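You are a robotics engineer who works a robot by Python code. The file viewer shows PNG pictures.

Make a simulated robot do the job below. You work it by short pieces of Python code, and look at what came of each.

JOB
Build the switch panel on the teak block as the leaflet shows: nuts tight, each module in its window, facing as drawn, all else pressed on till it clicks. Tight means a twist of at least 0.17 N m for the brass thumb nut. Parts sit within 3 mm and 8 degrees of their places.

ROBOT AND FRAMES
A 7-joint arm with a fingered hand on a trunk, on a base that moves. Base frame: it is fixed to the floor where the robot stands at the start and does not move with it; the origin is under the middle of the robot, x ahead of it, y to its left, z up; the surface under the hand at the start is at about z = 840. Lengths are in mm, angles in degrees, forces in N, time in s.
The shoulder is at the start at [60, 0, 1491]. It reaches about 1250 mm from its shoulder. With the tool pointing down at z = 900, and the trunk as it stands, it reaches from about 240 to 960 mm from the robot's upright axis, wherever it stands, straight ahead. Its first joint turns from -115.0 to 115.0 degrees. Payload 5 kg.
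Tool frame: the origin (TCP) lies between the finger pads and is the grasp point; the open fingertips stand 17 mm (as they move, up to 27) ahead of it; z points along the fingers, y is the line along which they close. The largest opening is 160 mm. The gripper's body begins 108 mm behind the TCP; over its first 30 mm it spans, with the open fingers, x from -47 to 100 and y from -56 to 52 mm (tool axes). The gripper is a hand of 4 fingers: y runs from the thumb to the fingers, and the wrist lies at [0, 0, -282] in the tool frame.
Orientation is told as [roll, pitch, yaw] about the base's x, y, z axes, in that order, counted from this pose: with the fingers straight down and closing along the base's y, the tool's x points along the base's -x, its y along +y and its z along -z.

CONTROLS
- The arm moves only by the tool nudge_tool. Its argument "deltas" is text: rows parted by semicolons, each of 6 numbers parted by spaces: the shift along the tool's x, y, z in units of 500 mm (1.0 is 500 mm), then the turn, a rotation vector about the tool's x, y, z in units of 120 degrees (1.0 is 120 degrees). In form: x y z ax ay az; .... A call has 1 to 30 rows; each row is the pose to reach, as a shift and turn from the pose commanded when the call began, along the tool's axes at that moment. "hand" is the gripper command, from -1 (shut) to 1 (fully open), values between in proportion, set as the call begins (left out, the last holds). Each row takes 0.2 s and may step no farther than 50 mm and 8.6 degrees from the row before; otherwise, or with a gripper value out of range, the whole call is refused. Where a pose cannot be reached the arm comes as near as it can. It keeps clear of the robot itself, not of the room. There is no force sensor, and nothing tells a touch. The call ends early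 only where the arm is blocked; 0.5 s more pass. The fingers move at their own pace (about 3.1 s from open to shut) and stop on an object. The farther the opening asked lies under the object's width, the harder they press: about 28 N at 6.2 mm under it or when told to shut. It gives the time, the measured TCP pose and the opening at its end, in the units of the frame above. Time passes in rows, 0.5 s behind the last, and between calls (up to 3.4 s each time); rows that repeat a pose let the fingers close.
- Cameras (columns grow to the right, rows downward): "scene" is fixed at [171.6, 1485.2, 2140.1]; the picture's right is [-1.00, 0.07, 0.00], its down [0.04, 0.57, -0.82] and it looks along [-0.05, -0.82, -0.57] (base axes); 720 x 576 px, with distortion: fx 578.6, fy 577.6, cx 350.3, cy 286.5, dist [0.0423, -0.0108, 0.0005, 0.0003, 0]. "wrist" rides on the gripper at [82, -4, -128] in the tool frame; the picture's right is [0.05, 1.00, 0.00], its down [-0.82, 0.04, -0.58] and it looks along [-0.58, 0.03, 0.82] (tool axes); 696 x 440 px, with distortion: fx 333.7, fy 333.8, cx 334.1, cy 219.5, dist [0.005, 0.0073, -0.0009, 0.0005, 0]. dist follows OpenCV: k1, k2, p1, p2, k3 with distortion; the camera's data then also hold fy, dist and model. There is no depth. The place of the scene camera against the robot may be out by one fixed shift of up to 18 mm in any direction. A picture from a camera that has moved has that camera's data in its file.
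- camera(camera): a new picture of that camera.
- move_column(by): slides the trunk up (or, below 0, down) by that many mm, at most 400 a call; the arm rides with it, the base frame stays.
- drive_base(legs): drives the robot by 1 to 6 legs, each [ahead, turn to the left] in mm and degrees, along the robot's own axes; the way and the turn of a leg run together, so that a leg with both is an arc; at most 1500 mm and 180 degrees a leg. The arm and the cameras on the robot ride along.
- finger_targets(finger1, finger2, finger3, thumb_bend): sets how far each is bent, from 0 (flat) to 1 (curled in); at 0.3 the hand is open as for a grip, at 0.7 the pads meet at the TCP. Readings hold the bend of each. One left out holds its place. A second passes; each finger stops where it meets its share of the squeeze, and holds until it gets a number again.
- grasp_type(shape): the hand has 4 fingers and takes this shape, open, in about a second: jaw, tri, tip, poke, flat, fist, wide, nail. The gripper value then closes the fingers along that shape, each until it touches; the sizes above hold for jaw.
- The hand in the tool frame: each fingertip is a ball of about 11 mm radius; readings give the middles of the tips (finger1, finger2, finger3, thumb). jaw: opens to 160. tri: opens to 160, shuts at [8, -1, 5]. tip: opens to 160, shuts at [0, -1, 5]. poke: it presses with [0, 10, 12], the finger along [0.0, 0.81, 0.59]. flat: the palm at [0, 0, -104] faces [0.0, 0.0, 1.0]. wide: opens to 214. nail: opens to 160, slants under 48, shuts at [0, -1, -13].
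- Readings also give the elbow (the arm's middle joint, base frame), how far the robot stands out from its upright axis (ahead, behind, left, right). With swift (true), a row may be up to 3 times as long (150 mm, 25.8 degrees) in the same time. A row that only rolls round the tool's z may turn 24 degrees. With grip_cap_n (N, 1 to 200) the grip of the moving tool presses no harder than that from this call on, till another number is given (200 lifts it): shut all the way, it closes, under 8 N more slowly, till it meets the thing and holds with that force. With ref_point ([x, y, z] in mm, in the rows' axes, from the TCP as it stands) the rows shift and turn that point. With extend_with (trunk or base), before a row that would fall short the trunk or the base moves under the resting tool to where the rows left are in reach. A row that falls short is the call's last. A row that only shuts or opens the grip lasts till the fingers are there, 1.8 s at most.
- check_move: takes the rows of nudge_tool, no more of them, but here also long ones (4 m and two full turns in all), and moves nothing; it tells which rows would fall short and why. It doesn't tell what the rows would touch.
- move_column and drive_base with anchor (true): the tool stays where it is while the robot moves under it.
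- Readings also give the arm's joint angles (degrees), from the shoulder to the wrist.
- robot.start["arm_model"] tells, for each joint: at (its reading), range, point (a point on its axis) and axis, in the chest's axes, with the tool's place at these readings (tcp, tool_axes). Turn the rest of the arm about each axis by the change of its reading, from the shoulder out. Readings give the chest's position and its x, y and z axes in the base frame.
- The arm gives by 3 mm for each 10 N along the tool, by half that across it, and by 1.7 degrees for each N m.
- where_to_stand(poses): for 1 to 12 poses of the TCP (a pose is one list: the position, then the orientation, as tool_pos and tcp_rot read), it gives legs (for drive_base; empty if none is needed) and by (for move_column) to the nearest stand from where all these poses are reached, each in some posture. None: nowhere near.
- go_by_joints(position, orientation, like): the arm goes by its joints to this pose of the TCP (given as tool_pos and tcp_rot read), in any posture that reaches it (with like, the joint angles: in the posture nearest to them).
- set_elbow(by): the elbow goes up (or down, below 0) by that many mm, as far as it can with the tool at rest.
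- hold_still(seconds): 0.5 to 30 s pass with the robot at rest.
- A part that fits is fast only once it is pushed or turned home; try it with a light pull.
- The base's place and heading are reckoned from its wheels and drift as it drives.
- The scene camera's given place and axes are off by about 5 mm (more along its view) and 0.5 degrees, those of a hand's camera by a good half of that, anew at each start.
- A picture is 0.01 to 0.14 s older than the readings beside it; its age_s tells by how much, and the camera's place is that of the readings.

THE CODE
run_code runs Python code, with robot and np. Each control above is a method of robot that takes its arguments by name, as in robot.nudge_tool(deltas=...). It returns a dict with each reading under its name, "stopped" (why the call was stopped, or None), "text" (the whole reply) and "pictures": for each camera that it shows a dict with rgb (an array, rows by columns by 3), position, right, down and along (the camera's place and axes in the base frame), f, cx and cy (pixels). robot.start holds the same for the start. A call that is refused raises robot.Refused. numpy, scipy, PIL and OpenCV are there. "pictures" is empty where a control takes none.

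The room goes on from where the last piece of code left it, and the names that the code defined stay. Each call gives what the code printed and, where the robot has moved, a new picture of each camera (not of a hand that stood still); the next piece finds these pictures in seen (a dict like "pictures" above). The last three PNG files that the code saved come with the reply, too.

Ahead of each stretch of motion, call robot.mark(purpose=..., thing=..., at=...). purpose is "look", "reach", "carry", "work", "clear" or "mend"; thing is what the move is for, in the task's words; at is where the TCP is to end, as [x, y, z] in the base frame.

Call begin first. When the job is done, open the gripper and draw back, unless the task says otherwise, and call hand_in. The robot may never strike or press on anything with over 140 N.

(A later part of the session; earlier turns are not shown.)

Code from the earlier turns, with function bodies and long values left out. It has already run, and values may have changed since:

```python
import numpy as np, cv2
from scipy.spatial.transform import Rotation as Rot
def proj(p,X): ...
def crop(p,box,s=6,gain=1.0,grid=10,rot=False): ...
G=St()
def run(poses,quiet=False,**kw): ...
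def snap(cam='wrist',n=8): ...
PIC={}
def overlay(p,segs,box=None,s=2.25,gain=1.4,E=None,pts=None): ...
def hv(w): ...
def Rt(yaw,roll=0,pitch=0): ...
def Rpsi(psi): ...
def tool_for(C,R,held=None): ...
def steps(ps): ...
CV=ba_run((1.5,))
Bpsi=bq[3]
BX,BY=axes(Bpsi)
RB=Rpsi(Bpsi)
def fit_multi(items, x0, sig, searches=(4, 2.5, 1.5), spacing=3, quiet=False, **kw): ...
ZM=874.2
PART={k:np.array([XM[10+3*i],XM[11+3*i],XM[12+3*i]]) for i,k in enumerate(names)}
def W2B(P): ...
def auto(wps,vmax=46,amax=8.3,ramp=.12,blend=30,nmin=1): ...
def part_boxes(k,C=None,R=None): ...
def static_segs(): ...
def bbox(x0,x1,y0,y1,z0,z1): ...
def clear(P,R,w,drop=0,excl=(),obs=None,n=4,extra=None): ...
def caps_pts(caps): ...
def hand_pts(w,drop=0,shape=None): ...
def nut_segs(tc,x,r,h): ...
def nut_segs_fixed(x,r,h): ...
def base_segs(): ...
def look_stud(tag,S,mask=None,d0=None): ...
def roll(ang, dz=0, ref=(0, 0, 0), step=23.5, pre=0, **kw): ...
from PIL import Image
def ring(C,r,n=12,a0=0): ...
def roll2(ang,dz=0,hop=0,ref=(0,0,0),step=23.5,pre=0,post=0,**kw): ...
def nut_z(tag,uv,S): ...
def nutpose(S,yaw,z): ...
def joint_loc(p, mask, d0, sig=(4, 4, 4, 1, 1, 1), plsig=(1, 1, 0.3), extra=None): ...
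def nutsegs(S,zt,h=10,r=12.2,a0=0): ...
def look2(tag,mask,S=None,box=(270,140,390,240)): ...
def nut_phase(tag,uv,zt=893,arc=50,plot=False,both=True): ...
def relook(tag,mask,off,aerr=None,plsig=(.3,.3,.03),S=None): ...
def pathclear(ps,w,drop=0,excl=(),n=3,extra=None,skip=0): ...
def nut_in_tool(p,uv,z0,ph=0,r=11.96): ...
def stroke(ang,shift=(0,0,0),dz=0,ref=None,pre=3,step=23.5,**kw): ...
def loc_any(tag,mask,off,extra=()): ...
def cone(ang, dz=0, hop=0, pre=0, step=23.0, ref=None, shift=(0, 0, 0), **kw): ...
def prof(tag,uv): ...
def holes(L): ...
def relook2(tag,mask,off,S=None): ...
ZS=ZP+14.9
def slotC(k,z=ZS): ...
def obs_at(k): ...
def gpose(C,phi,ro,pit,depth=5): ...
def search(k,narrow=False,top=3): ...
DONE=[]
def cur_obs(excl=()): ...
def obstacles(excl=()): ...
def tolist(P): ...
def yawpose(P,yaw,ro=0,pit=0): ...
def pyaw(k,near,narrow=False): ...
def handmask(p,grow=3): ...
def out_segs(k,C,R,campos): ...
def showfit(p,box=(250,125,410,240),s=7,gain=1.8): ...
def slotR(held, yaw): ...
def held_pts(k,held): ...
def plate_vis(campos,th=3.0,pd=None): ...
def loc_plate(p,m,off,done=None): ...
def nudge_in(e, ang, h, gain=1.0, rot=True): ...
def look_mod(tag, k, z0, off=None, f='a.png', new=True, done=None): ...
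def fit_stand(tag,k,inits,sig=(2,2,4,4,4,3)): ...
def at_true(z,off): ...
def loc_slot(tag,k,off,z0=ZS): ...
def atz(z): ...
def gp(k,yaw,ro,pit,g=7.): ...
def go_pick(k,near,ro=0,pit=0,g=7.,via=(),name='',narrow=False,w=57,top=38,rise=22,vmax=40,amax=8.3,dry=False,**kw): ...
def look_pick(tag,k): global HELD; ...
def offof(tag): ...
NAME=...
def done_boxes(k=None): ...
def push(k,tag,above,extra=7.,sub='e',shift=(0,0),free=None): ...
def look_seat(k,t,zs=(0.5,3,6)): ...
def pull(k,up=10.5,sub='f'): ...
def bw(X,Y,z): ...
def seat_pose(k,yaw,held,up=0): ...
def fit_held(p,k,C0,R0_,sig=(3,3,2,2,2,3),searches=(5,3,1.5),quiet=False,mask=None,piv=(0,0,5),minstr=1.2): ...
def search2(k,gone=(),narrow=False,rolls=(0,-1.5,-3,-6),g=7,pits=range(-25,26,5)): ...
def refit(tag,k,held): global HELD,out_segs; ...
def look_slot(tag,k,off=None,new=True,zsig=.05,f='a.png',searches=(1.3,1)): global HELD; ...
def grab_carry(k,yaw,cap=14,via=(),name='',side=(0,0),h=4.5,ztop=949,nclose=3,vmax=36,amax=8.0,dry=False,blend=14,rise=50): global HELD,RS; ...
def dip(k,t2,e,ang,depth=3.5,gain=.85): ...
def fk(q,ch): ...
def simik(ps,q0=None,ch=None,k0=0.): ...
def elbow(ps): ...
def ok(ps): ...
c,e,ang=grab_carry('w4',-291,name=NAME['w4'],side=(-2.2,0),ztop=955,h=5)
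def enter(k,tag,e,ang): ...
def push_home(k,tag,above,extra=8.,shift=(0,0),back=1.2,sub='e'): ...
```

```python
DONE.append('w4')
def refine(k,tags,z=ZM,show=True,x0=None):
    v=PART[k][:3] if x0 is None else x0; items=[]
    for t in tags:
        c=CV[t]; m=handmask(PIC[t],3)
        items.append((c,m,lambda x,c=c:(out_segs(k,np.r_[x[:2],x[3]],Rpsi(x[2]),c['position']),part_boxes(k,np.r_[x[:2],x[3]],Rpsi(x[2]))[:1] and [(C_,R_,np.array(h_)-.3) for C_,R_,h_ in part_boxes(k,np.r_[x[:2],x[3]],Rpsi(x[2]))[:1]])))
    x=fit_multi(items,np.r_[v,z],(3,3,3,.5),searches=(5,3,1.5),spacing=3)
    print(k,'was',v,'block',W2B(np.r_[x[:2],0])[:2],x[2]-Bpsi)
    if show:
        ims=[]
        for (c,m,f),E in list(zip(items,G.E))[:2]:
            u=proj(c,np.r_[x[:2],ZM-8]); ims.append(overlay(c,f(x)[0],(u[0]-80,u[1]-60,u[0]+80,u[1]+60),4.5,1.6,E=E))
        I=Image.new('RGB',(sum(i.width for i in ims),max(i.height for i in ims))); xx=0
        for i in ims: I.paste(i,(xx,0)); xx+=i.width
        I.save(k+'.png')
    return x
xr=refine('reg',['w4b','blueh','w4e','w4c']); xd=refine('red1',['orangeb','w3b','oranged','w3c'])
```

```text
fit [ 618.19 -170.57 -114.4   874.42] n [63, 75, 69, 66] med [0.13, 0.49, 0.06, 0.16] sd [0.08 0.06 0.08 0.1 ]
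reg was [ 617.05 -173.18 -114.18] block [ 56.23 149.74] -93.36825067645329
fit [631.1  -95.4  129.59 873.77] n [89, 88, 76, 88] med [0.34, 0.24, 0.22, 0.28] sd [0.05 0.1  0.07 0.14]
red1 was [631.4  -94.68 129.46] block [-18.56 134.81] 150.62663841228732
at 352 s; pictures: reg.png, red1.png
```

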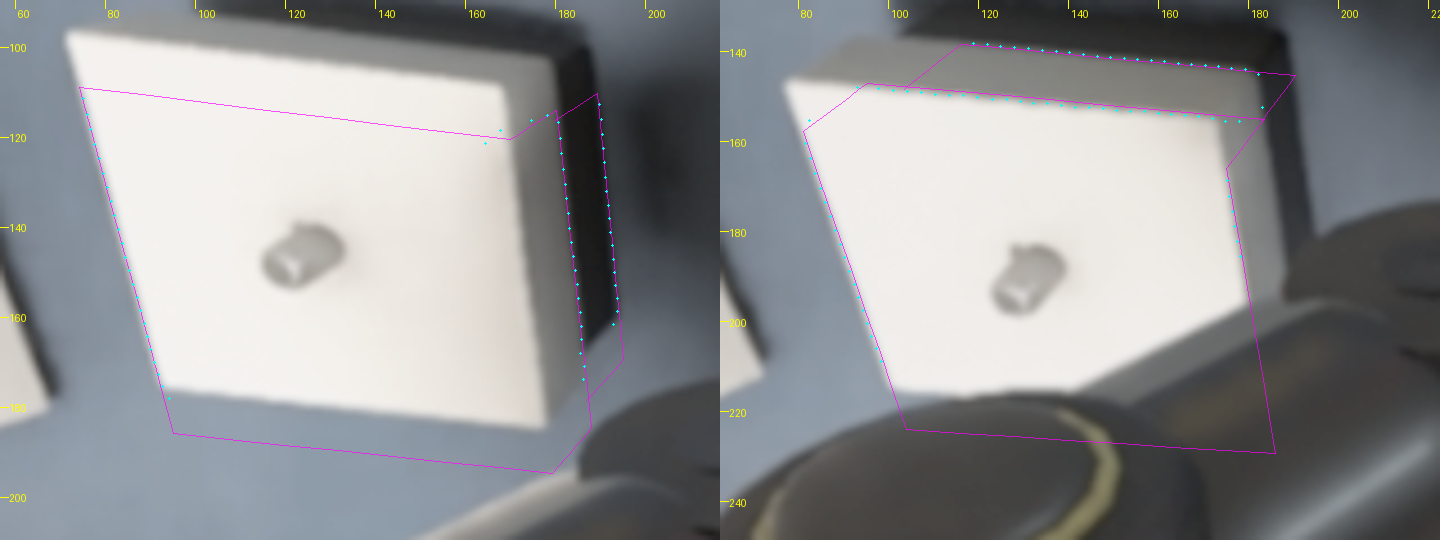

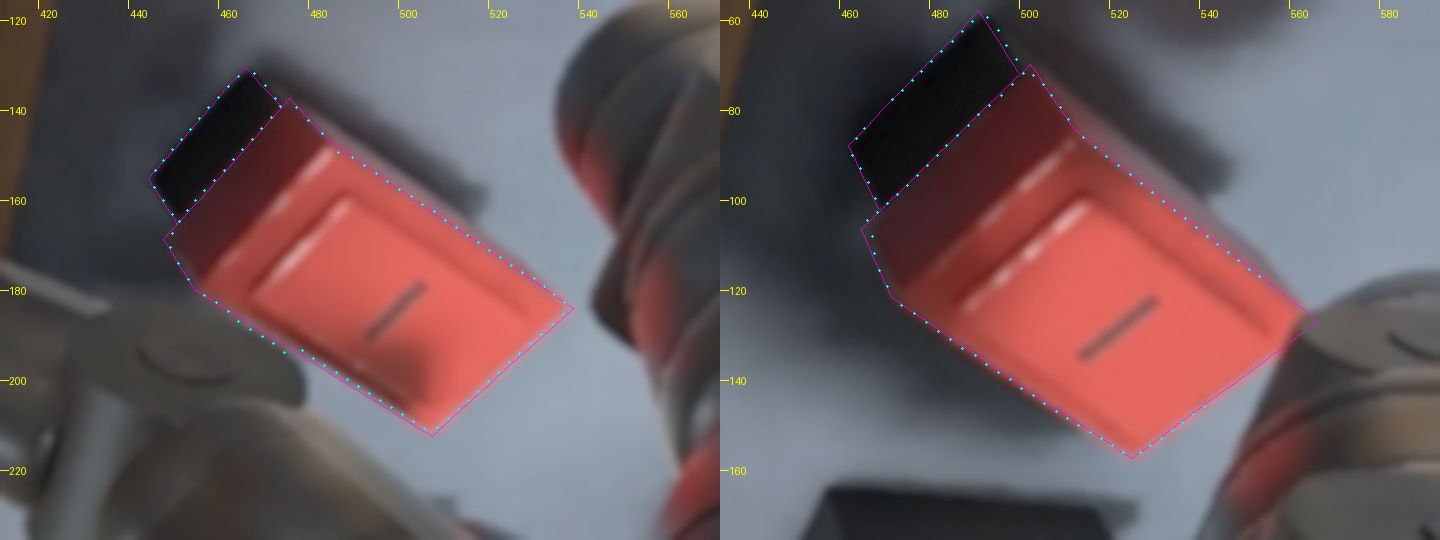

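```python
PART['red1']=xd[:3].copy()
xr=refine('reg',['w4b','blueh','w4e','w4c'],x0=np.r_[bw(62.5,150,0)[:2],-114.4])
crop(PIC['w4e'],(60,130,140,200),12,1.0).save('a.png')
```

```text
fit [ 615.71 -176.58 -114.35  874.03] n [137, 79, 153, 143] med [0.12, 0.52, 0.14, 0.15] sd [0.05 0.02 0.05 0.08]
reg was [ 616.18 -176.51 -114.4 ] block [ 62.74 149.59] -93.32171893378982
at 352 s; pictures: reg.png, a.png
```

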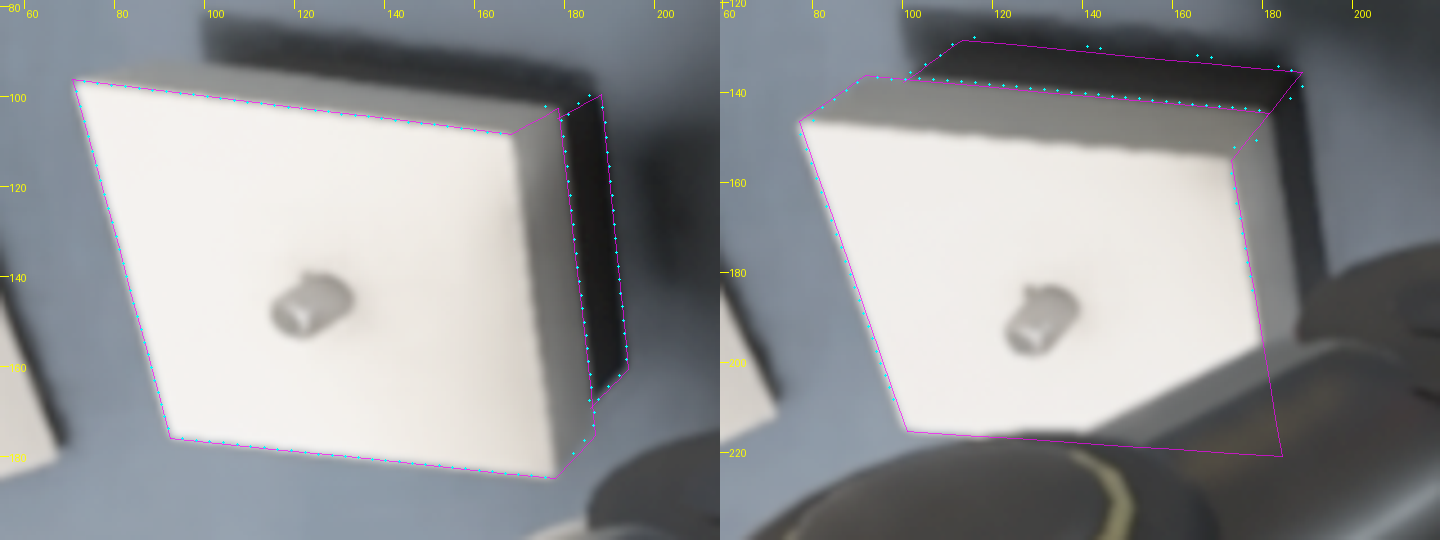

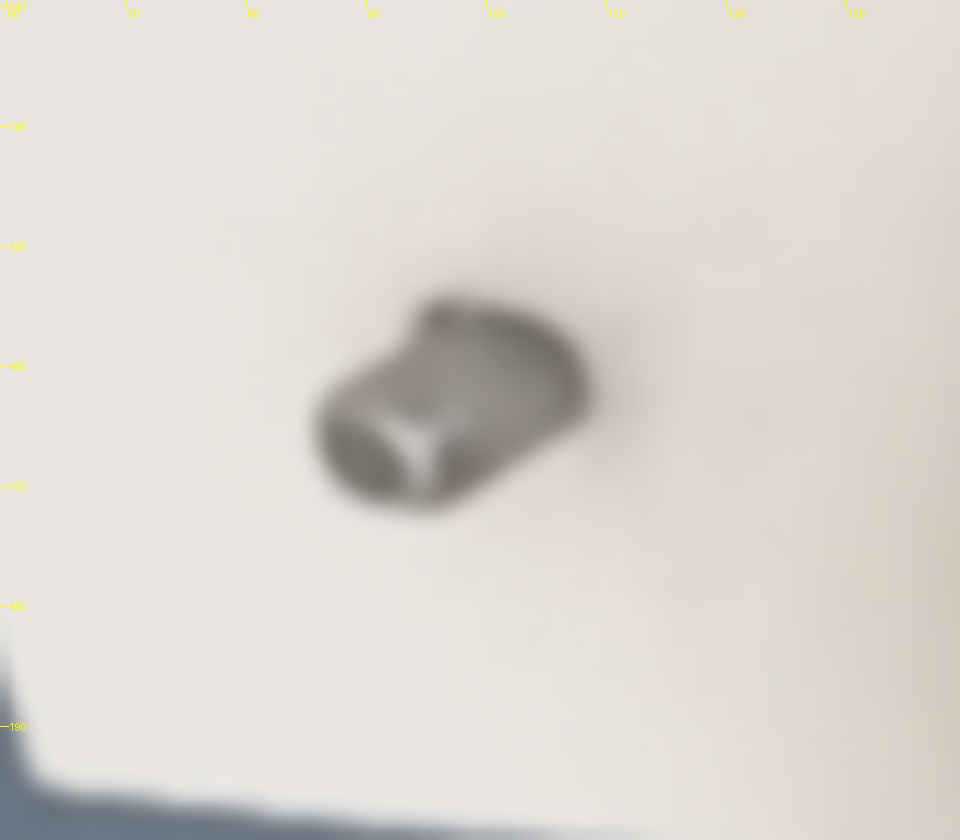

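```python
PART['reg']=xr[:3].copy()
via=[(bw(64,45,950),Rt(-284,0,4)),(bw(63,142,935),Rt(-209,0,0))]
go_pick('reg',-204,0,0,name=NAME['reg'],via=via,w=55,dry=True)
```

```text
('elbow X -97..14, end', array([  14.,  -65., 1569.]), 'j7 77')
yaw -204.3542752305798 15 [(1.6, 'reg', 'f2', 14), (3.6, 'red1', 'th', 14), (23.6, 'table', 'f2', 14), (25.6, 'w4', 'f2', 2), (26.2, 'blue', 'f2', 6)] True
at 352 s; pictures: scene, wrist
```

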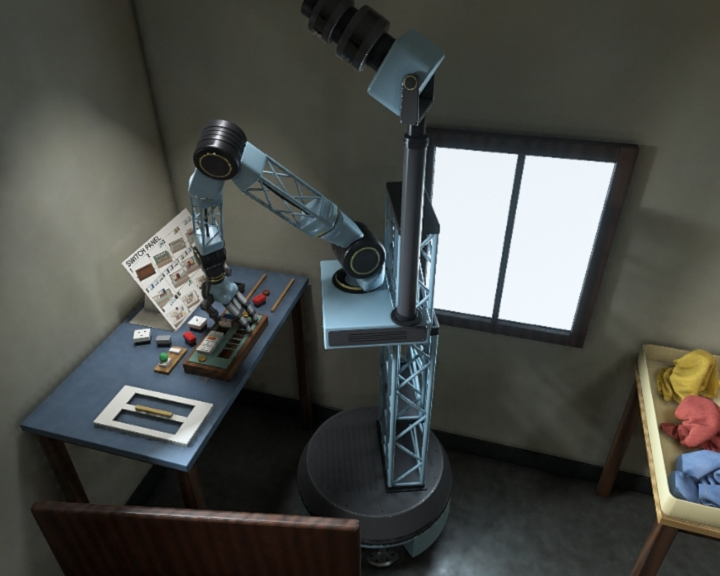

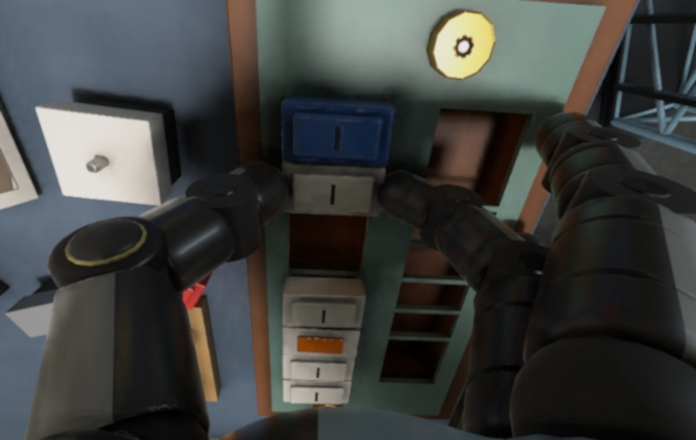

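```python
_pc=pathclear
def pathclear(ps,*a,**kw): return _pc([(P+G.off,R) for P,R in ps],*a,**kw)
p=go_pick('reg',-204,0,0,name=NAME['reg'],via=via,w=55)
```

```text
('elbow X -97..14, end', array([  14.,  -65., 1569.]), 'j7 77')
yaw -204.3542752305798 15 [(3.8, 'reg', 'f2', 14), (5.5, 'red1', 'th', 14), (24.3, 'table', 'f2', 14), (25.5, 'yellow', 'idle', 14), (26.7, 'w4', 'f2', 2)] True
t=355.9 pos [614.7, -175.8, 880.9] rot [0.0, 0.1, 155.7] w 54.0 err [-2.4 -0.6  0.4] aerr [-0.  -0.1  0.1] stopped None
reg in tool [1.72 1.3  6.33] err [ 1.42  1.6  -0.67] dyaw -0.2 med 0.20 | top vs pinch (world) [ 0.63 -2.04 -1.33]
at 356 s; pictures: scene, wrist, a.png
```

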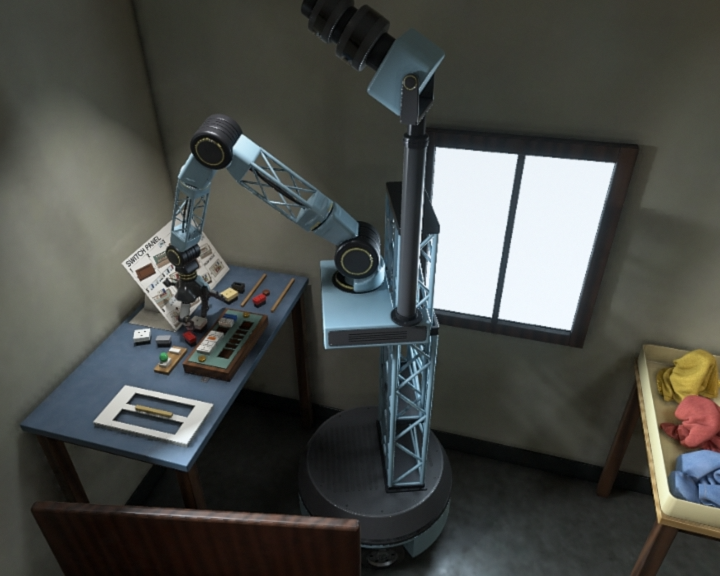

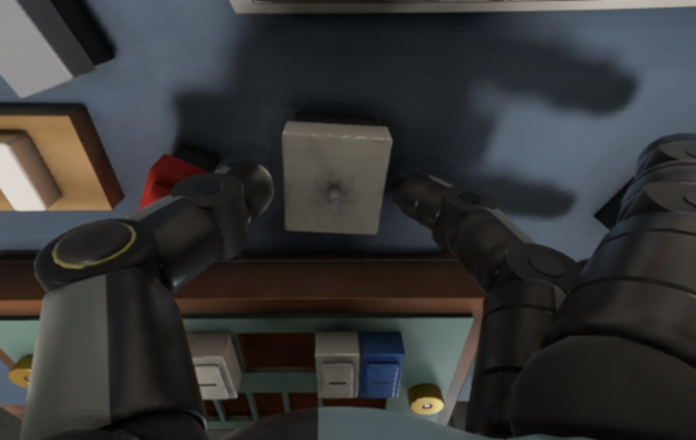

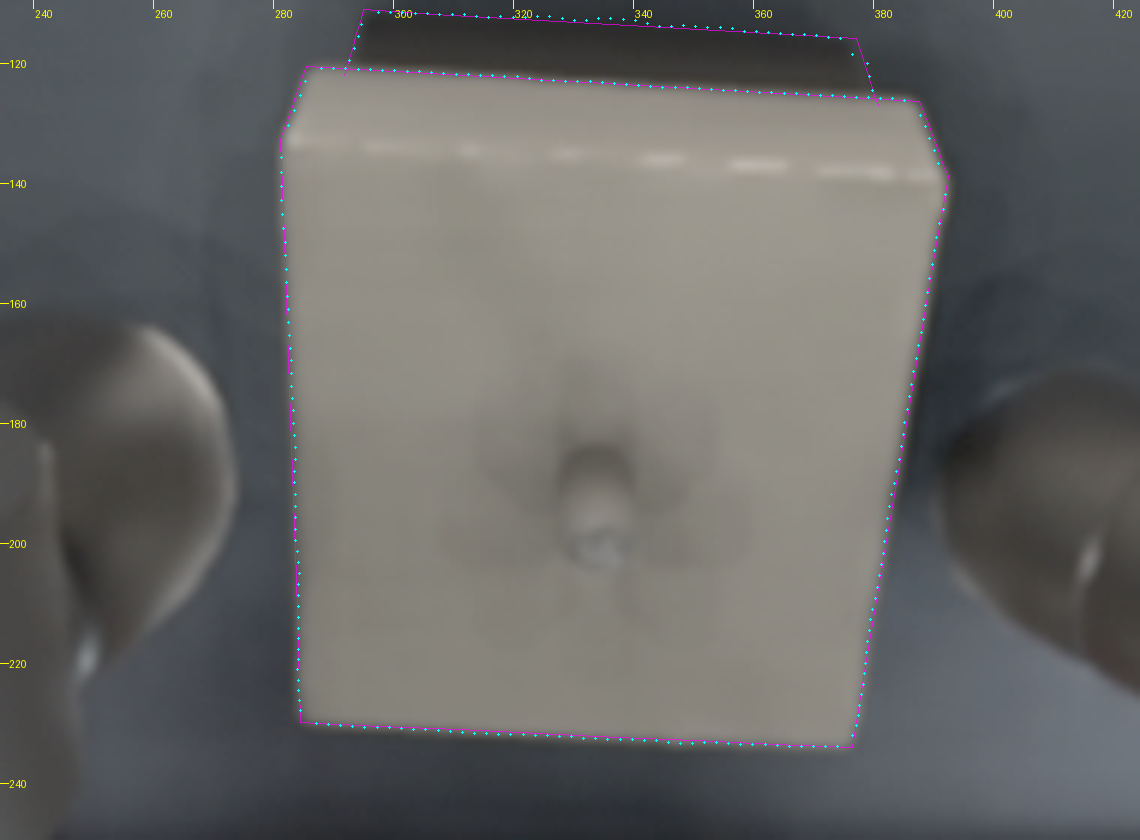

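```python
G.g=7.4
via=[(bw(60,135,950),Rt(-197))]
grab_carry('reg',-111,name=NAME['reg'],via=via,ztop=953,h=21,dry=True)
```

```text
('elbow X 13..73, end', array([  72., -145., 1650.]), 'j7 18')
16 [(6.6, 'w3', 'held', 15), (6.6, 'w4', 'held', 15), (16.1, 'red1', 'th', 0), (21.0, 'block', 'held', 15), (22.4, 'blue', 'held', 9)] True
at seat [(3.2, 'block', 'f2'), (9.5, 'red1', 'idle'), (15.3, 'w4', 'th'), (16.0, 'w3', 'th')]
at 356 s; pictures: scene, wrist
```

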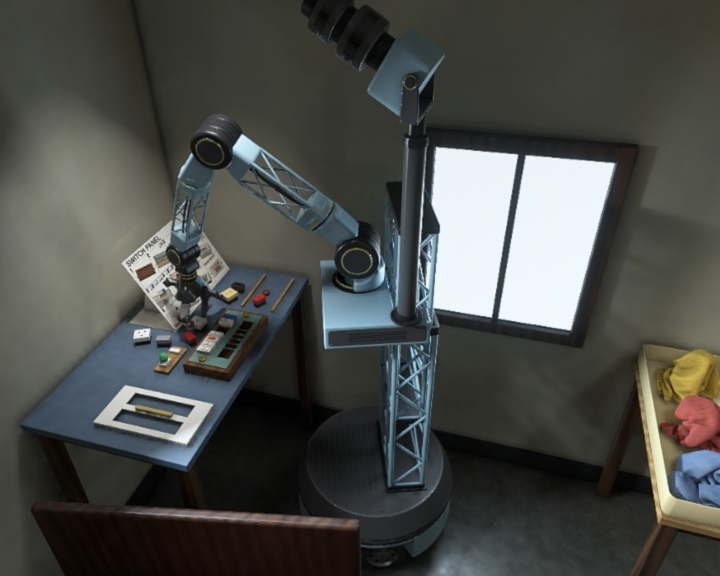

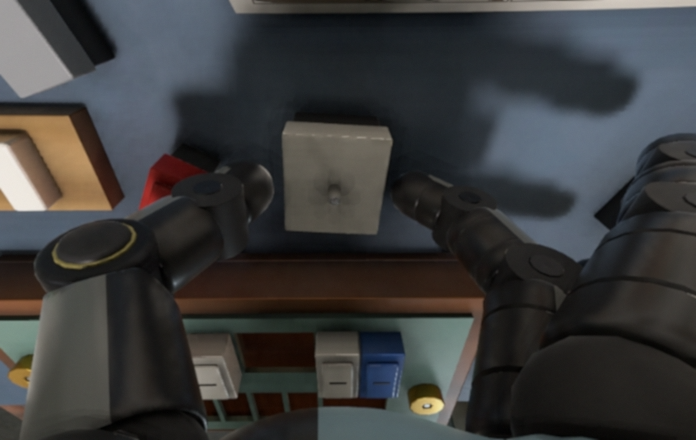

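```python
c,e,ang=grab_carry('reg',-111,name=NAME['reg'],via=via,ztop=953,h=19)
```

```text
('elbow X 13..73, end', array([  72., -144., 1649.]), 'j7 18')
16 [(4.9, 'w3', 'held', 15), (4.9, 'w4', 'held', 15), (16.1, 'red1', 'th', 0), (19.0, 'block', 'held', 15), (22.4, 'blue', 'held', 9)] True
t=360.7 pos [521.9, -99.8, 944.3] rot [0.1, -0.3, -111.0] w 40.8 err [-1.1  0.3  1.2] aerr [-0.  -0.2 -0.1] stopped None
[[29.6, 95.0, 5.4], [1.0, 30.3, 5.8], [-29.6, 95.7, 4.2], [-0.7, -33.2, 3.4]]
in grip [-0.14  0.27  7.64] expected [0.3 0.2 7.4] turned [-0.55 -0.4   0.19] sd [0.05 0.04 0.09 0.19 0.12 0.08]
regb held [-0.14  0.28  7.63] (0.16) | bottom vs window [-0.06 -0.69 19.16] tilt [ 0.67 -0.41 -0.39] | true-cmd [-2.64 -0.37  1.09] med 0.12 n 283
at 361 s; pictures: scene, wrist, b.png, a.png
```

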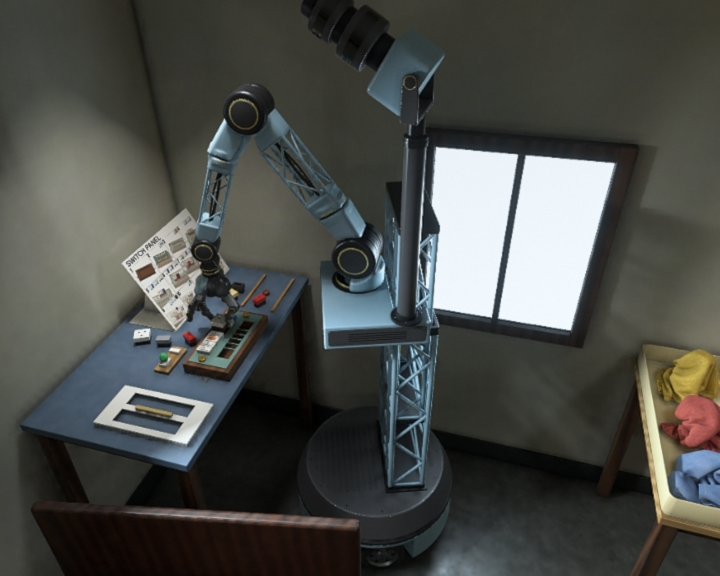

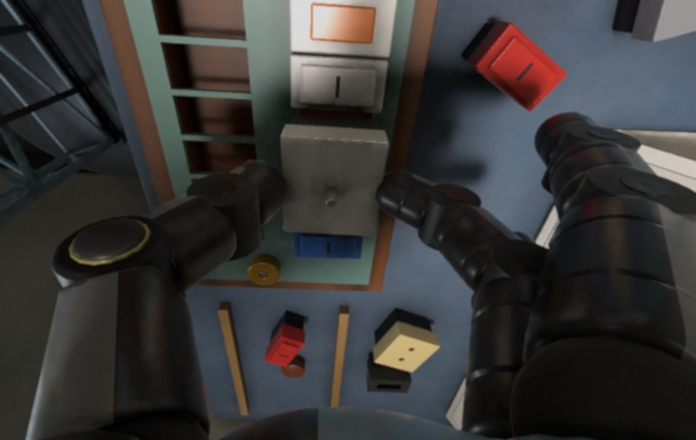

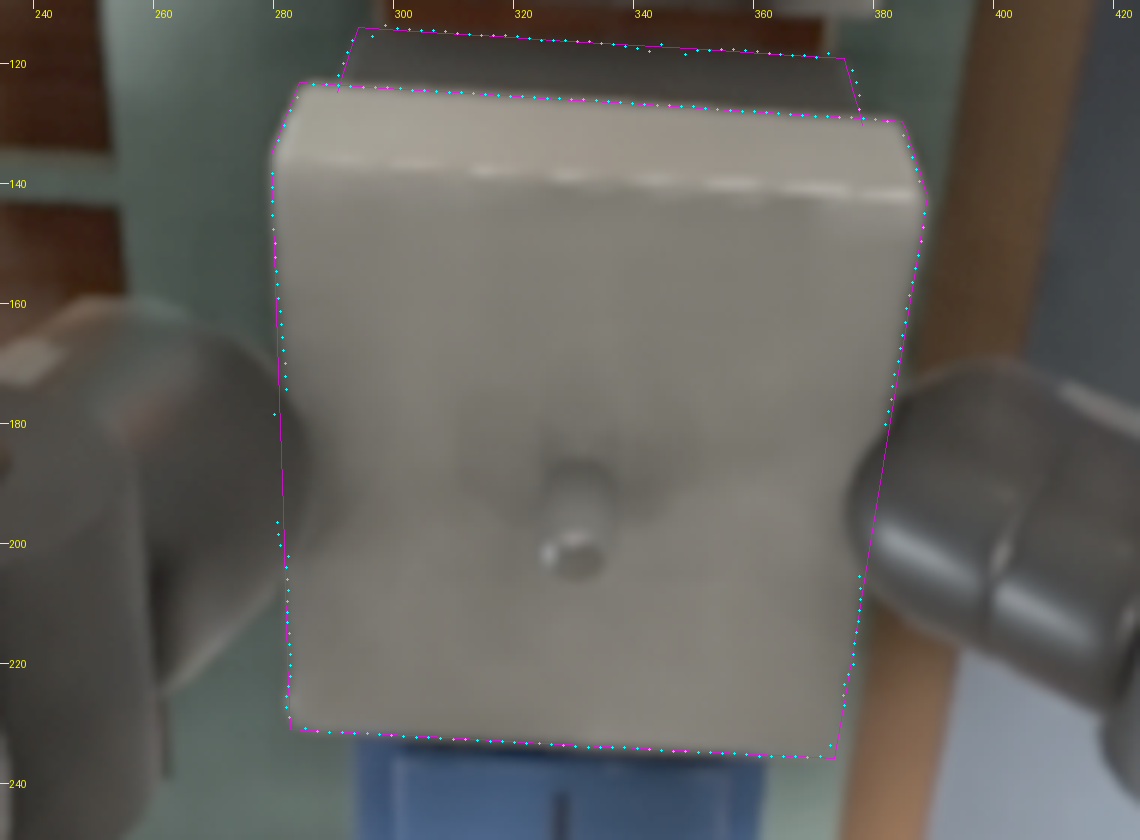

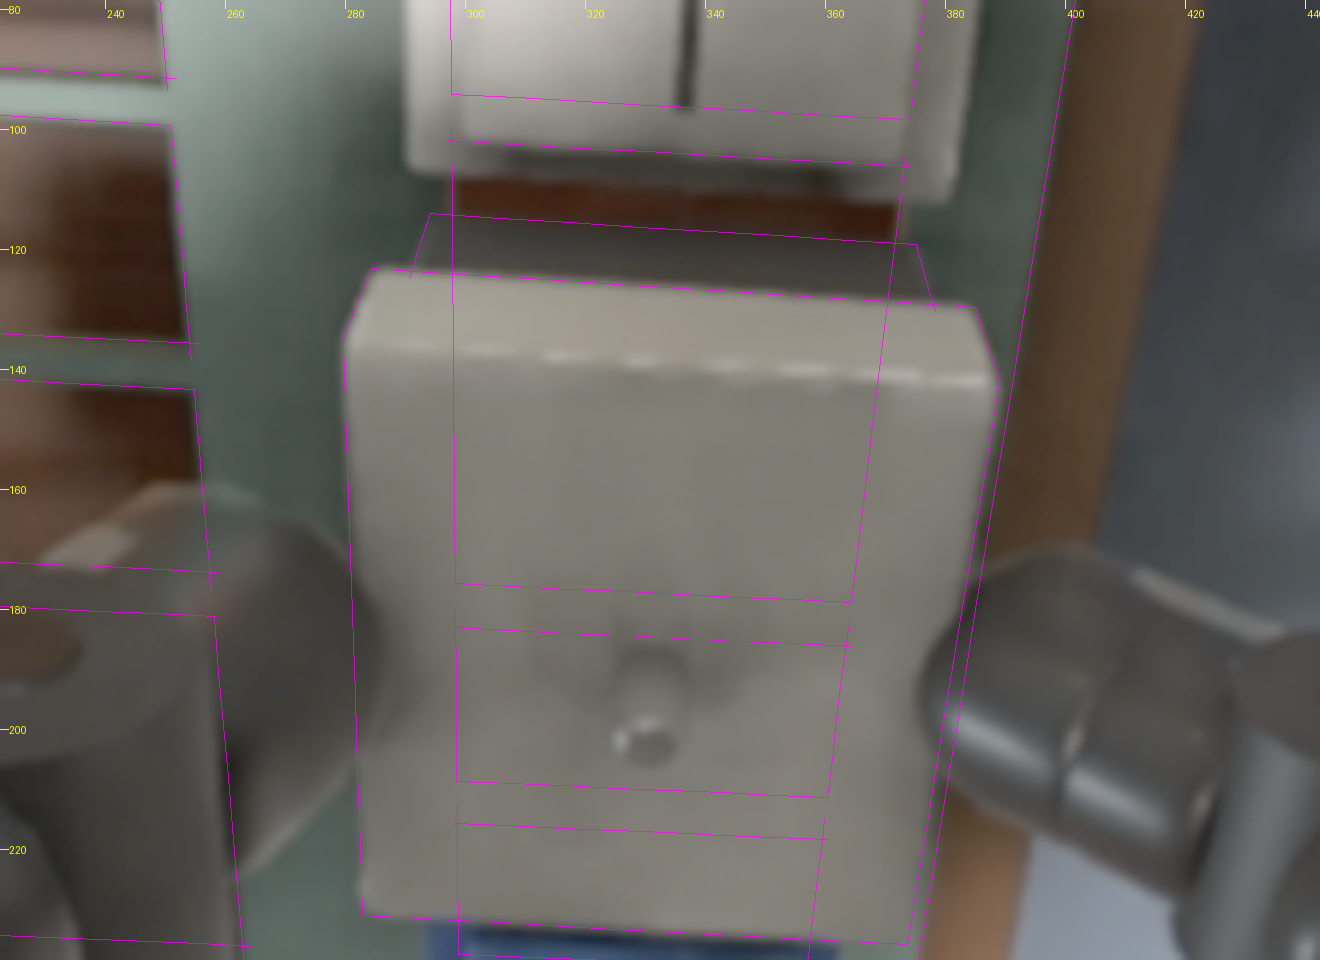

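```python
G.off=np.array([-2.0,-1.1,.8])
def enter(k,tag,e,ang):
    P2,R2=nudge_in(e,ang,1.8,gain=.8); h=e[2]-1.8
    ps=[(P2,R2)] if h<8 else [(P2+[0,0,h*f],R2) for f in(.85,.4,.08,0)]
    run(ps,quiet=True); t2=k+'c'
    c,e,ang=look_slot(t2,k,off=offof(tag))
    if abs(e[0])>1.7 or abs(e[1])>1.5: print('still off'); return t2,e,ang,False
    return dip(k,t2,e,ang)
x=enter('reg','regb',e,ang)
```

```text
regc held [-0.26  0.24  7.71] (0.14) | bottom vs window [0.45 0.66 1.64] tilt [0.42 0.32 0.15] | true-cmd [-2.15 -1.26  1.  ] med 0.10 n 332
regd true [ 521.09 -100.21  922.36] true-cmd [-2.24 -0.11  1.76] med 0.10
bottom if unshifted [-0.97 -0.36 -2.74]
regd reg offset [-0.33 -0.58] above seat 16.82 tilt [0.59 0.17 0.04] sd [0.05 0.03 0.12 0.25 0.27 0.08]
give [-1.04 -0.49  0.76]
at 363 s; pictures: scene, wrist, a.png
```

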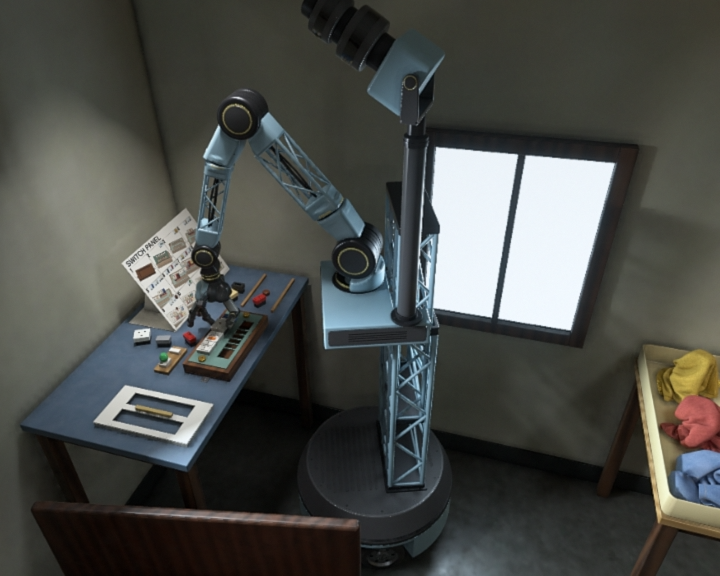

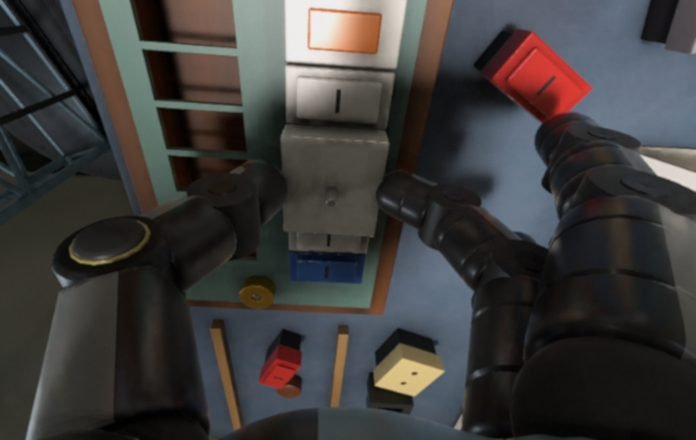

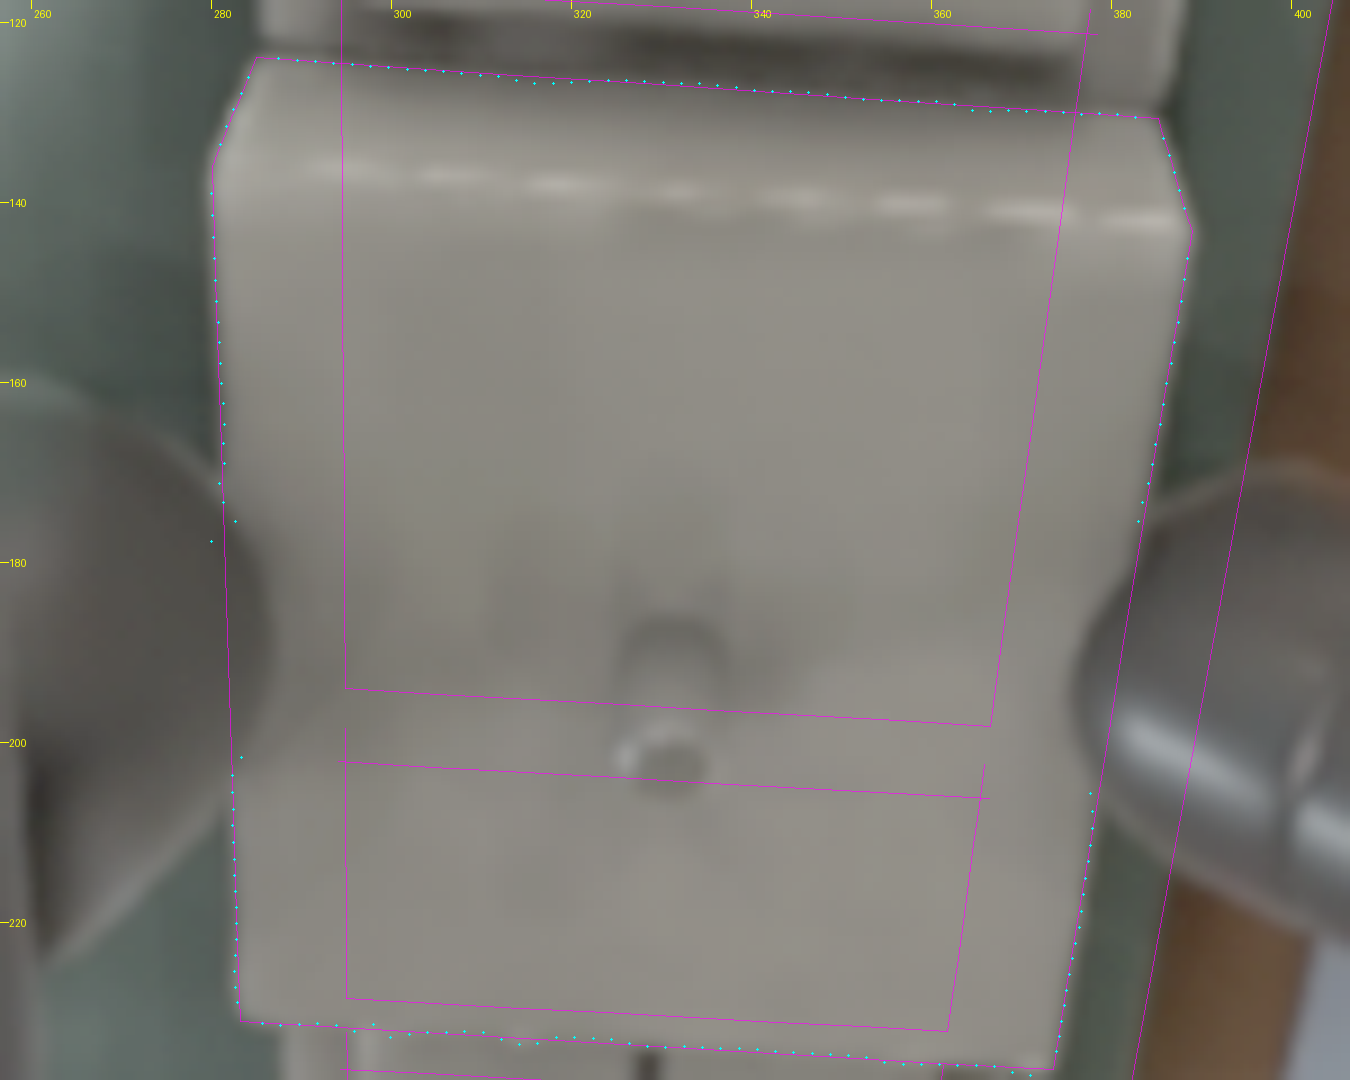

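```python
push_home('reg','regd',17.0,extra=9,shift=(0.4,.4),back=1.8)
```

```text
t=364.9 pos [523.1, -101.0, 905.9] rot [-0.6, 0.0, -110.5] w 41.5 err [-0.5 -0.4  0.5] aerr [ 0.1  0.1 -0. ] stopped None
[[29.6, 95.0, 5.4], [1.0, 30.3, 5.8], [-29.6, 95.7, 4.2], [-0.7, -33.2, 3.4]]
rege true [ 521.9  -101.39  905.91] true-cmd [-1.66 -0.78  0.51] med 0.09
force about -1 N
rege reg offset [-0.59  0.15] above seat 0.84 tilt [-0.63 -0.37 -0.04] sd [0.19 0.03 0.15 0.27 0.43 0.08]
at 365 s; pictures: scene, wrist, a.png
```

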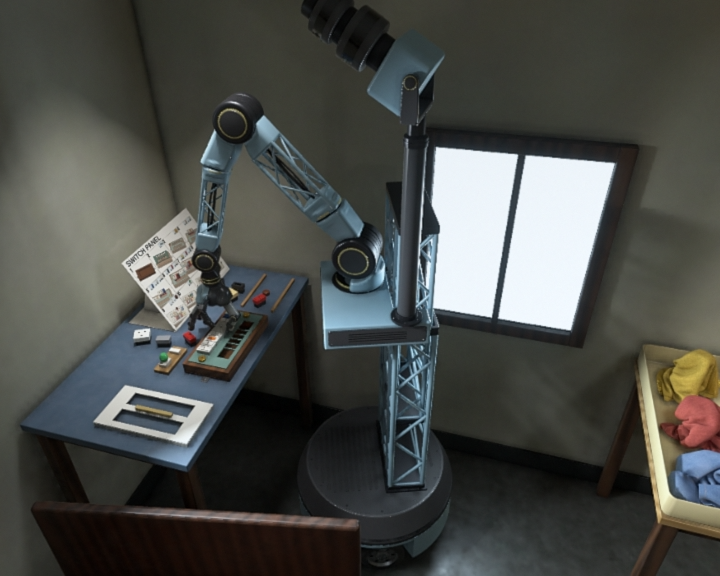

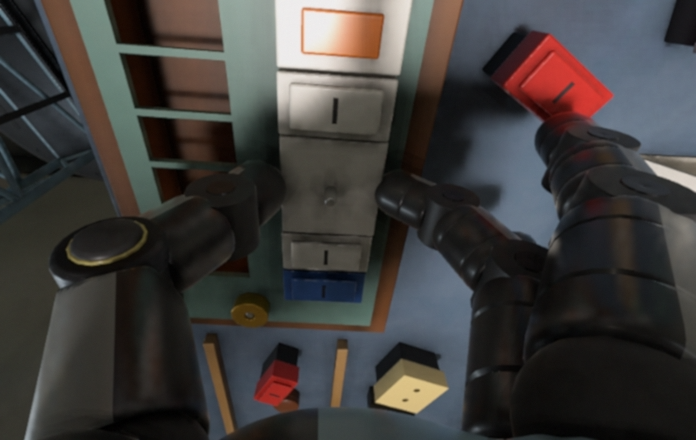

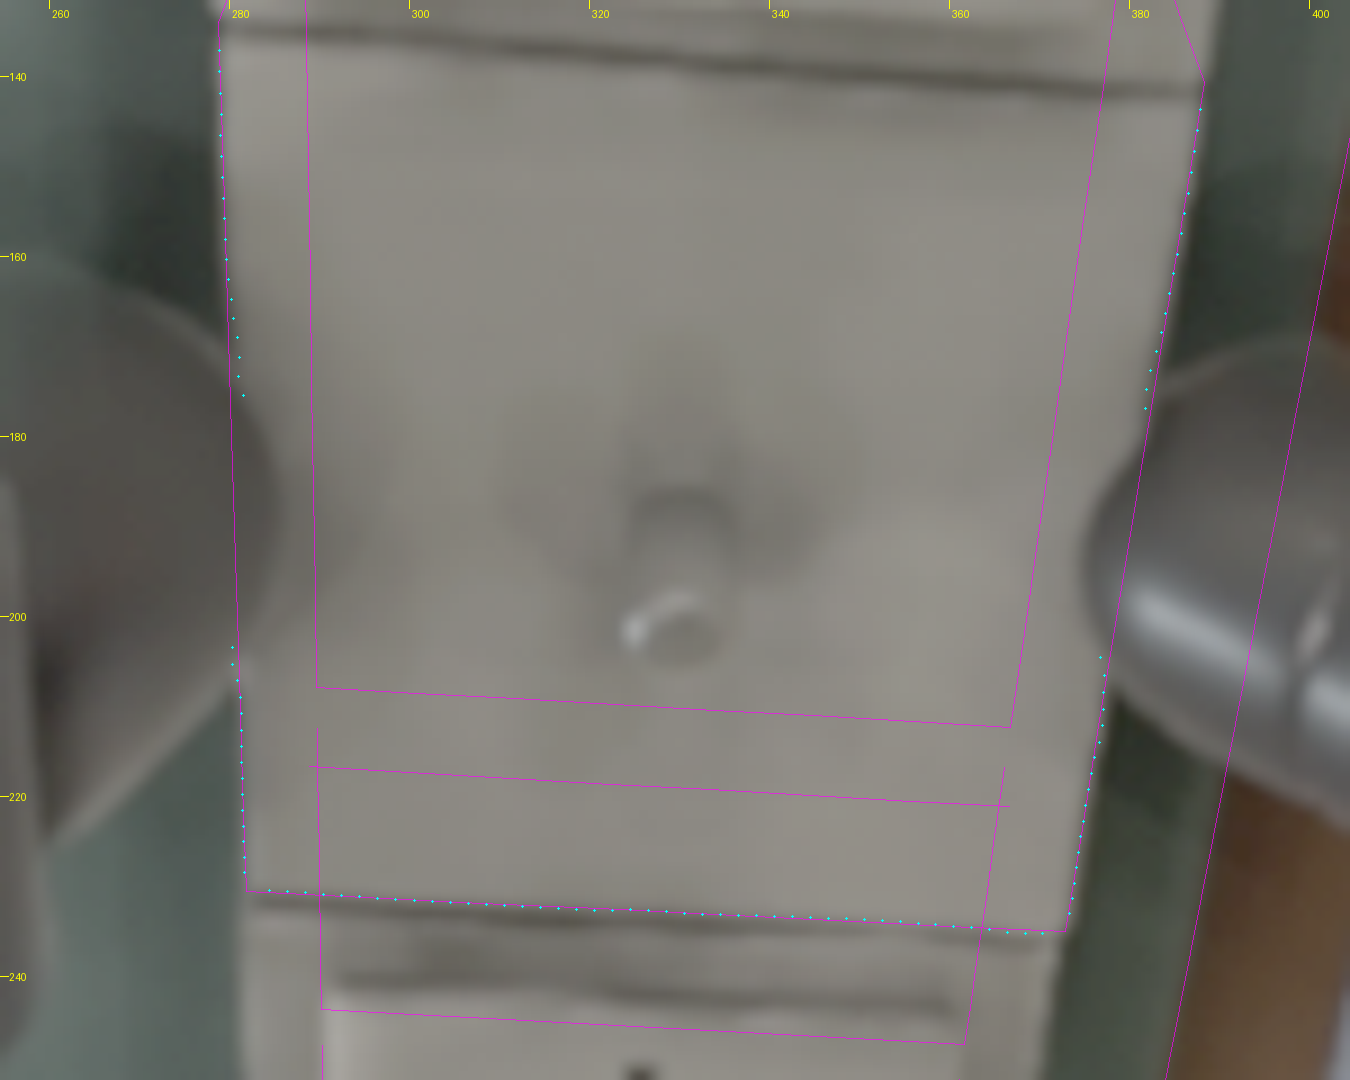

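```python
DONE.append('reg')
def over(k,z): return slotC(k,z)-G.off
R9=Rt(-111)
robot.mark(purpose='clear',thing=NAME['reg'],at=tolist(over('reg',936)))
run([(G.P+[0,0,1],G.R),(G.P+[0,0,12],G.R),(over('reg',933),R9)],hand=hv(54),quiet=True)
def press_rows(k,zc,F=21): 
    z=zc-F*.33; return [(over(k,zc+4),R9),(over(k,zc-2),R9),(over(k,z),R9),(over(k,z-.3),R9),(over(k,zc+3),R9)]
mid=lambda a,b,z:((over(a,z)+over(b,z))/2,R9)
ps=[(over('reg',938)+8*BX,R9),(over('w4',936),R9),(over('w4',930),R9)]+press_rows('w4',920.9)+[(over('w4',934)-6*BX,R9),(over('reg',937),R9),(over('w3',934)+3*BX,R9)]
ps+=press_rows('w3',920.9)+[mid('w3','orange',927)]+press_rows('orange',919)+[mid('orange','w2',927)]+press_rows('w2',920.9)[:-1]
print(len(ps),steps(ps),ok(ps))
robot.mark(purpose='work',thing='switches of the far row',at=tolist(over('w2',920)))
r=run(ps,hand=hv(6)); print(r['fingertips'])
PIC['fr']=snap('wrist',16); CV['fr']=loc_plate(PIC['fr'],handmask(PIC['fr']),np.array(r['tool_pos'])-G.P+[-.5,-.3,.3]); print(CV['fr']['T'][0],offof('fr'),CV['fr']['med'])
```

```text
('elbow X 7..97, end', array([   7., -123., 1623.]), 'j7 26')
27 (np.float64(35.37742924521225), np.float64(0.0)) True
t=371.5 pos [555.4, -18.9, 920.2] rot [0.4, 0.0, -111.1] w 7.4 err [-0.1 -1.8  7.3] aerr [-0.1 -0.4 -0.1] stopped None
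[[29.5, 125.3, -14.9], [0.0, 11.6, 4.4], [-30.2, 124.6, -14.6], [0.1, -16.3, 5.0]]
[553.9  -19.09 920.27] [-1.61 -2.04  7.4 ] 0.09230826449161278
at 372 s; pictures: scene, wrist
```

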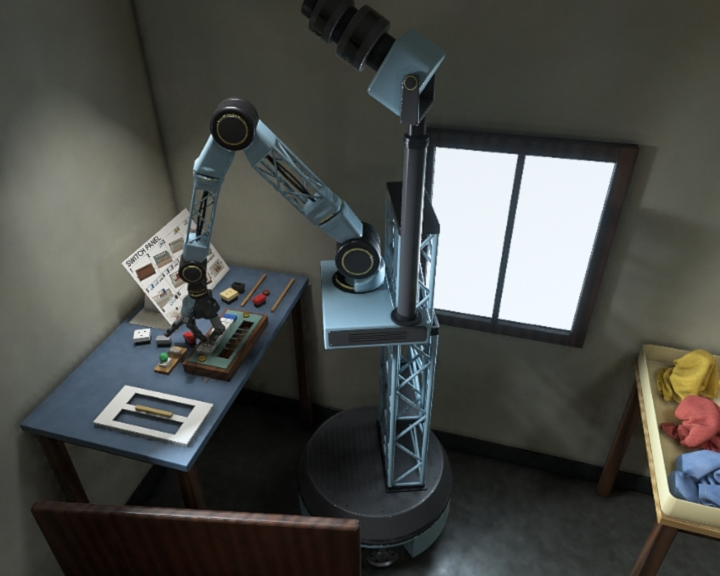

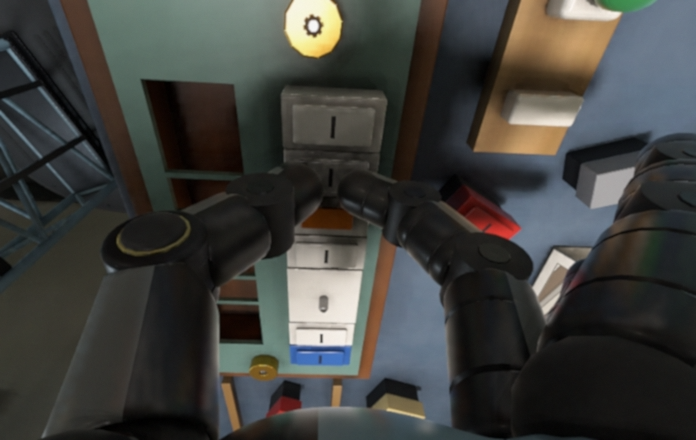

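```python
_hp=hand_pts
G.idle=None
def hand_pts(w,drop=0,shape=None):
    p,r,nm=_hp(w,drop,shape)
    if G.idle is None: return p,r,nm
    keep=np.array([n!='idle' for n in nm]); y,z=G.idle
    caps=sum([[((x,y,z),(x,y*.55+34,z-24),11.5,'idle'),((x,y*.55+34,z-24),(x,68,-57),12.5,'idle'),((x,68,-57),(x,40,-108),15,'idle')] for x in(-30,30)],[])
    p2,r2,n2=caps_pts(caps); return np.r_[p[keep],p2],np.r_[r[keep],r2],[n for n in nm if n!='idle']+list(n2)
for idle in((91,6),(82,7.5),(72,8)):
    G.idle=idle; P_,R_=gp('red1',pyaw('red1',-141),0,0); print(idle,clear(P_+G.off,R_,57,excl=('red1',),n=4))
    for up in(15,12): print('   place',up,clear(*tool_for(slotC('red1',ZS+up),RB,(np.array([0,0,7.]),Rt(-111).T@RB)),46,excl=('red1',),n=3))
G.idle=None
```

```text
(91, 6) [(3.1, 'block', 'th'), (8.8, 'leaflet', 'idle'), (19.9, 'orange', 'th'), (20.8, 'w2', 'th')]
   place 15 [(2.2, 'w2', 'idle'), (2.2, 'w3', 'idle'), (6.6, 'w1', 'idle')]
   place 12 [(-0.5, 'w2', 'idle'), (-0.5, 'w3', 'idle'), (4.1, 'reg', 'idle')]
(82, 7.5) [(3.1, 'block', 'th'), (14.8, 'leaflet', 'idle'), (19.9, 'orange', 'th'), (20.8, 'w2', 'th')]
   place 15 [(-0.4, 'w2', 'idle'), (-0.4, 'w3', 'idle'), (4.7, 'w1', 'idle')]
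   place 12 [(-3.4, 'w2', 'idle'), (-3.4, 'w3', 'idle'), (2.9, 'reg', 'idle')]
(72, 8) [(3.1, 'block', 'th'), (15.1, 'grey', 'idle'), (19.9, 'orange', 'th'), (20.8, 'w2', 'th')]
   place 15 [(-0.9, 'w2', 'idle'), (-0.9, 'w3', 'idle'), (4.4, 'w1', 'idle')]
   place 12 [(-3.9, 'w2', 'idle'), (-3.9, 'w3', 'idle'), (2.5, 'reg', 'idle')]
at 372 s; pictures: none, as the robot has not moved
```

```python
robot.mark(purpose='reach',thing=NAME['red1'],at=tolist(gp('red1',pyaw('red1',-141),0,0)[0]))
Pg,Rg=gp('red1',pyaw('red1',-141),0,0)
ps=auto([(over('w2',934),R9),(bw(-42,88,936),Rt(-126))],vmax=30,blend=12,ramp=.3)
print(len(ps),pathclear(ps,54,skip=1),ok(ps))
run(ps,hand=hv(54),quiet=True)
r=robot.finger_targets(finger1=.31,finger3=.31); G.last=r; print(r['text'])
G.idle=(89,6.3)
go_pick('red1',-141,0,0,name=NAME['red1'],w=54,rise=0,top=35,dry=True)
```

```text
('elbow X 13..21, end', array([  21., -123., 1625.]), 'j7 32')
4 [(17.0, 'w2', 'th', 1), (21.3, 'orange', 'th', 1), (23.5, 'w1', 'th', 1)] True
clock: 374.2
tool_pos: [594.6, -56.8, 937.8]
tcp_rot: [-0.2, 0.0, -125.7]
gripper_width: 127.2
shape: fingers
bend: [0.23, 0.57, 0.23, 0.56]
fingertips: [[30.0, 98.2, 3.6], [0.3, 36.3, 7.1], [-30.4, 99.0, 3.3], [0.4, -40.4, 4.1]]
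joint angles: [7.5, 34.8, 1.7, 122.2, -2.3, 23.2, 31.6]
elbow: [374.3, -41.3, 1627.8]
trunk travel left (down, up): [-597.0, 393.0]
robot x, y, heading: [-0.6, -2.7, -0.3]
stands out: [712.0, 310.0, 350.0, 350.0]
chest position: [-2.7, -0.0, 1241.2]
chest axes: [[1.0, -0.003, -0.0001], [0.003, 1.0, 0.0], [0.0001, 0.0, 1.0]]
('elbow X 16..21, end', array([  16.,  -70., 1575.]), 'j7 39')
yaw -140.40591788450266 3 [(3.3, 'red1', 'f2', 2), (4.2, 'block', 'th', 2), (10.1, 'leaflet', 'idle', 2), (15.4, 'orange', 'th', 0), (15.8, 'w2', 'th', 0)] True
at 374 s; pictures: scene, wrist
```

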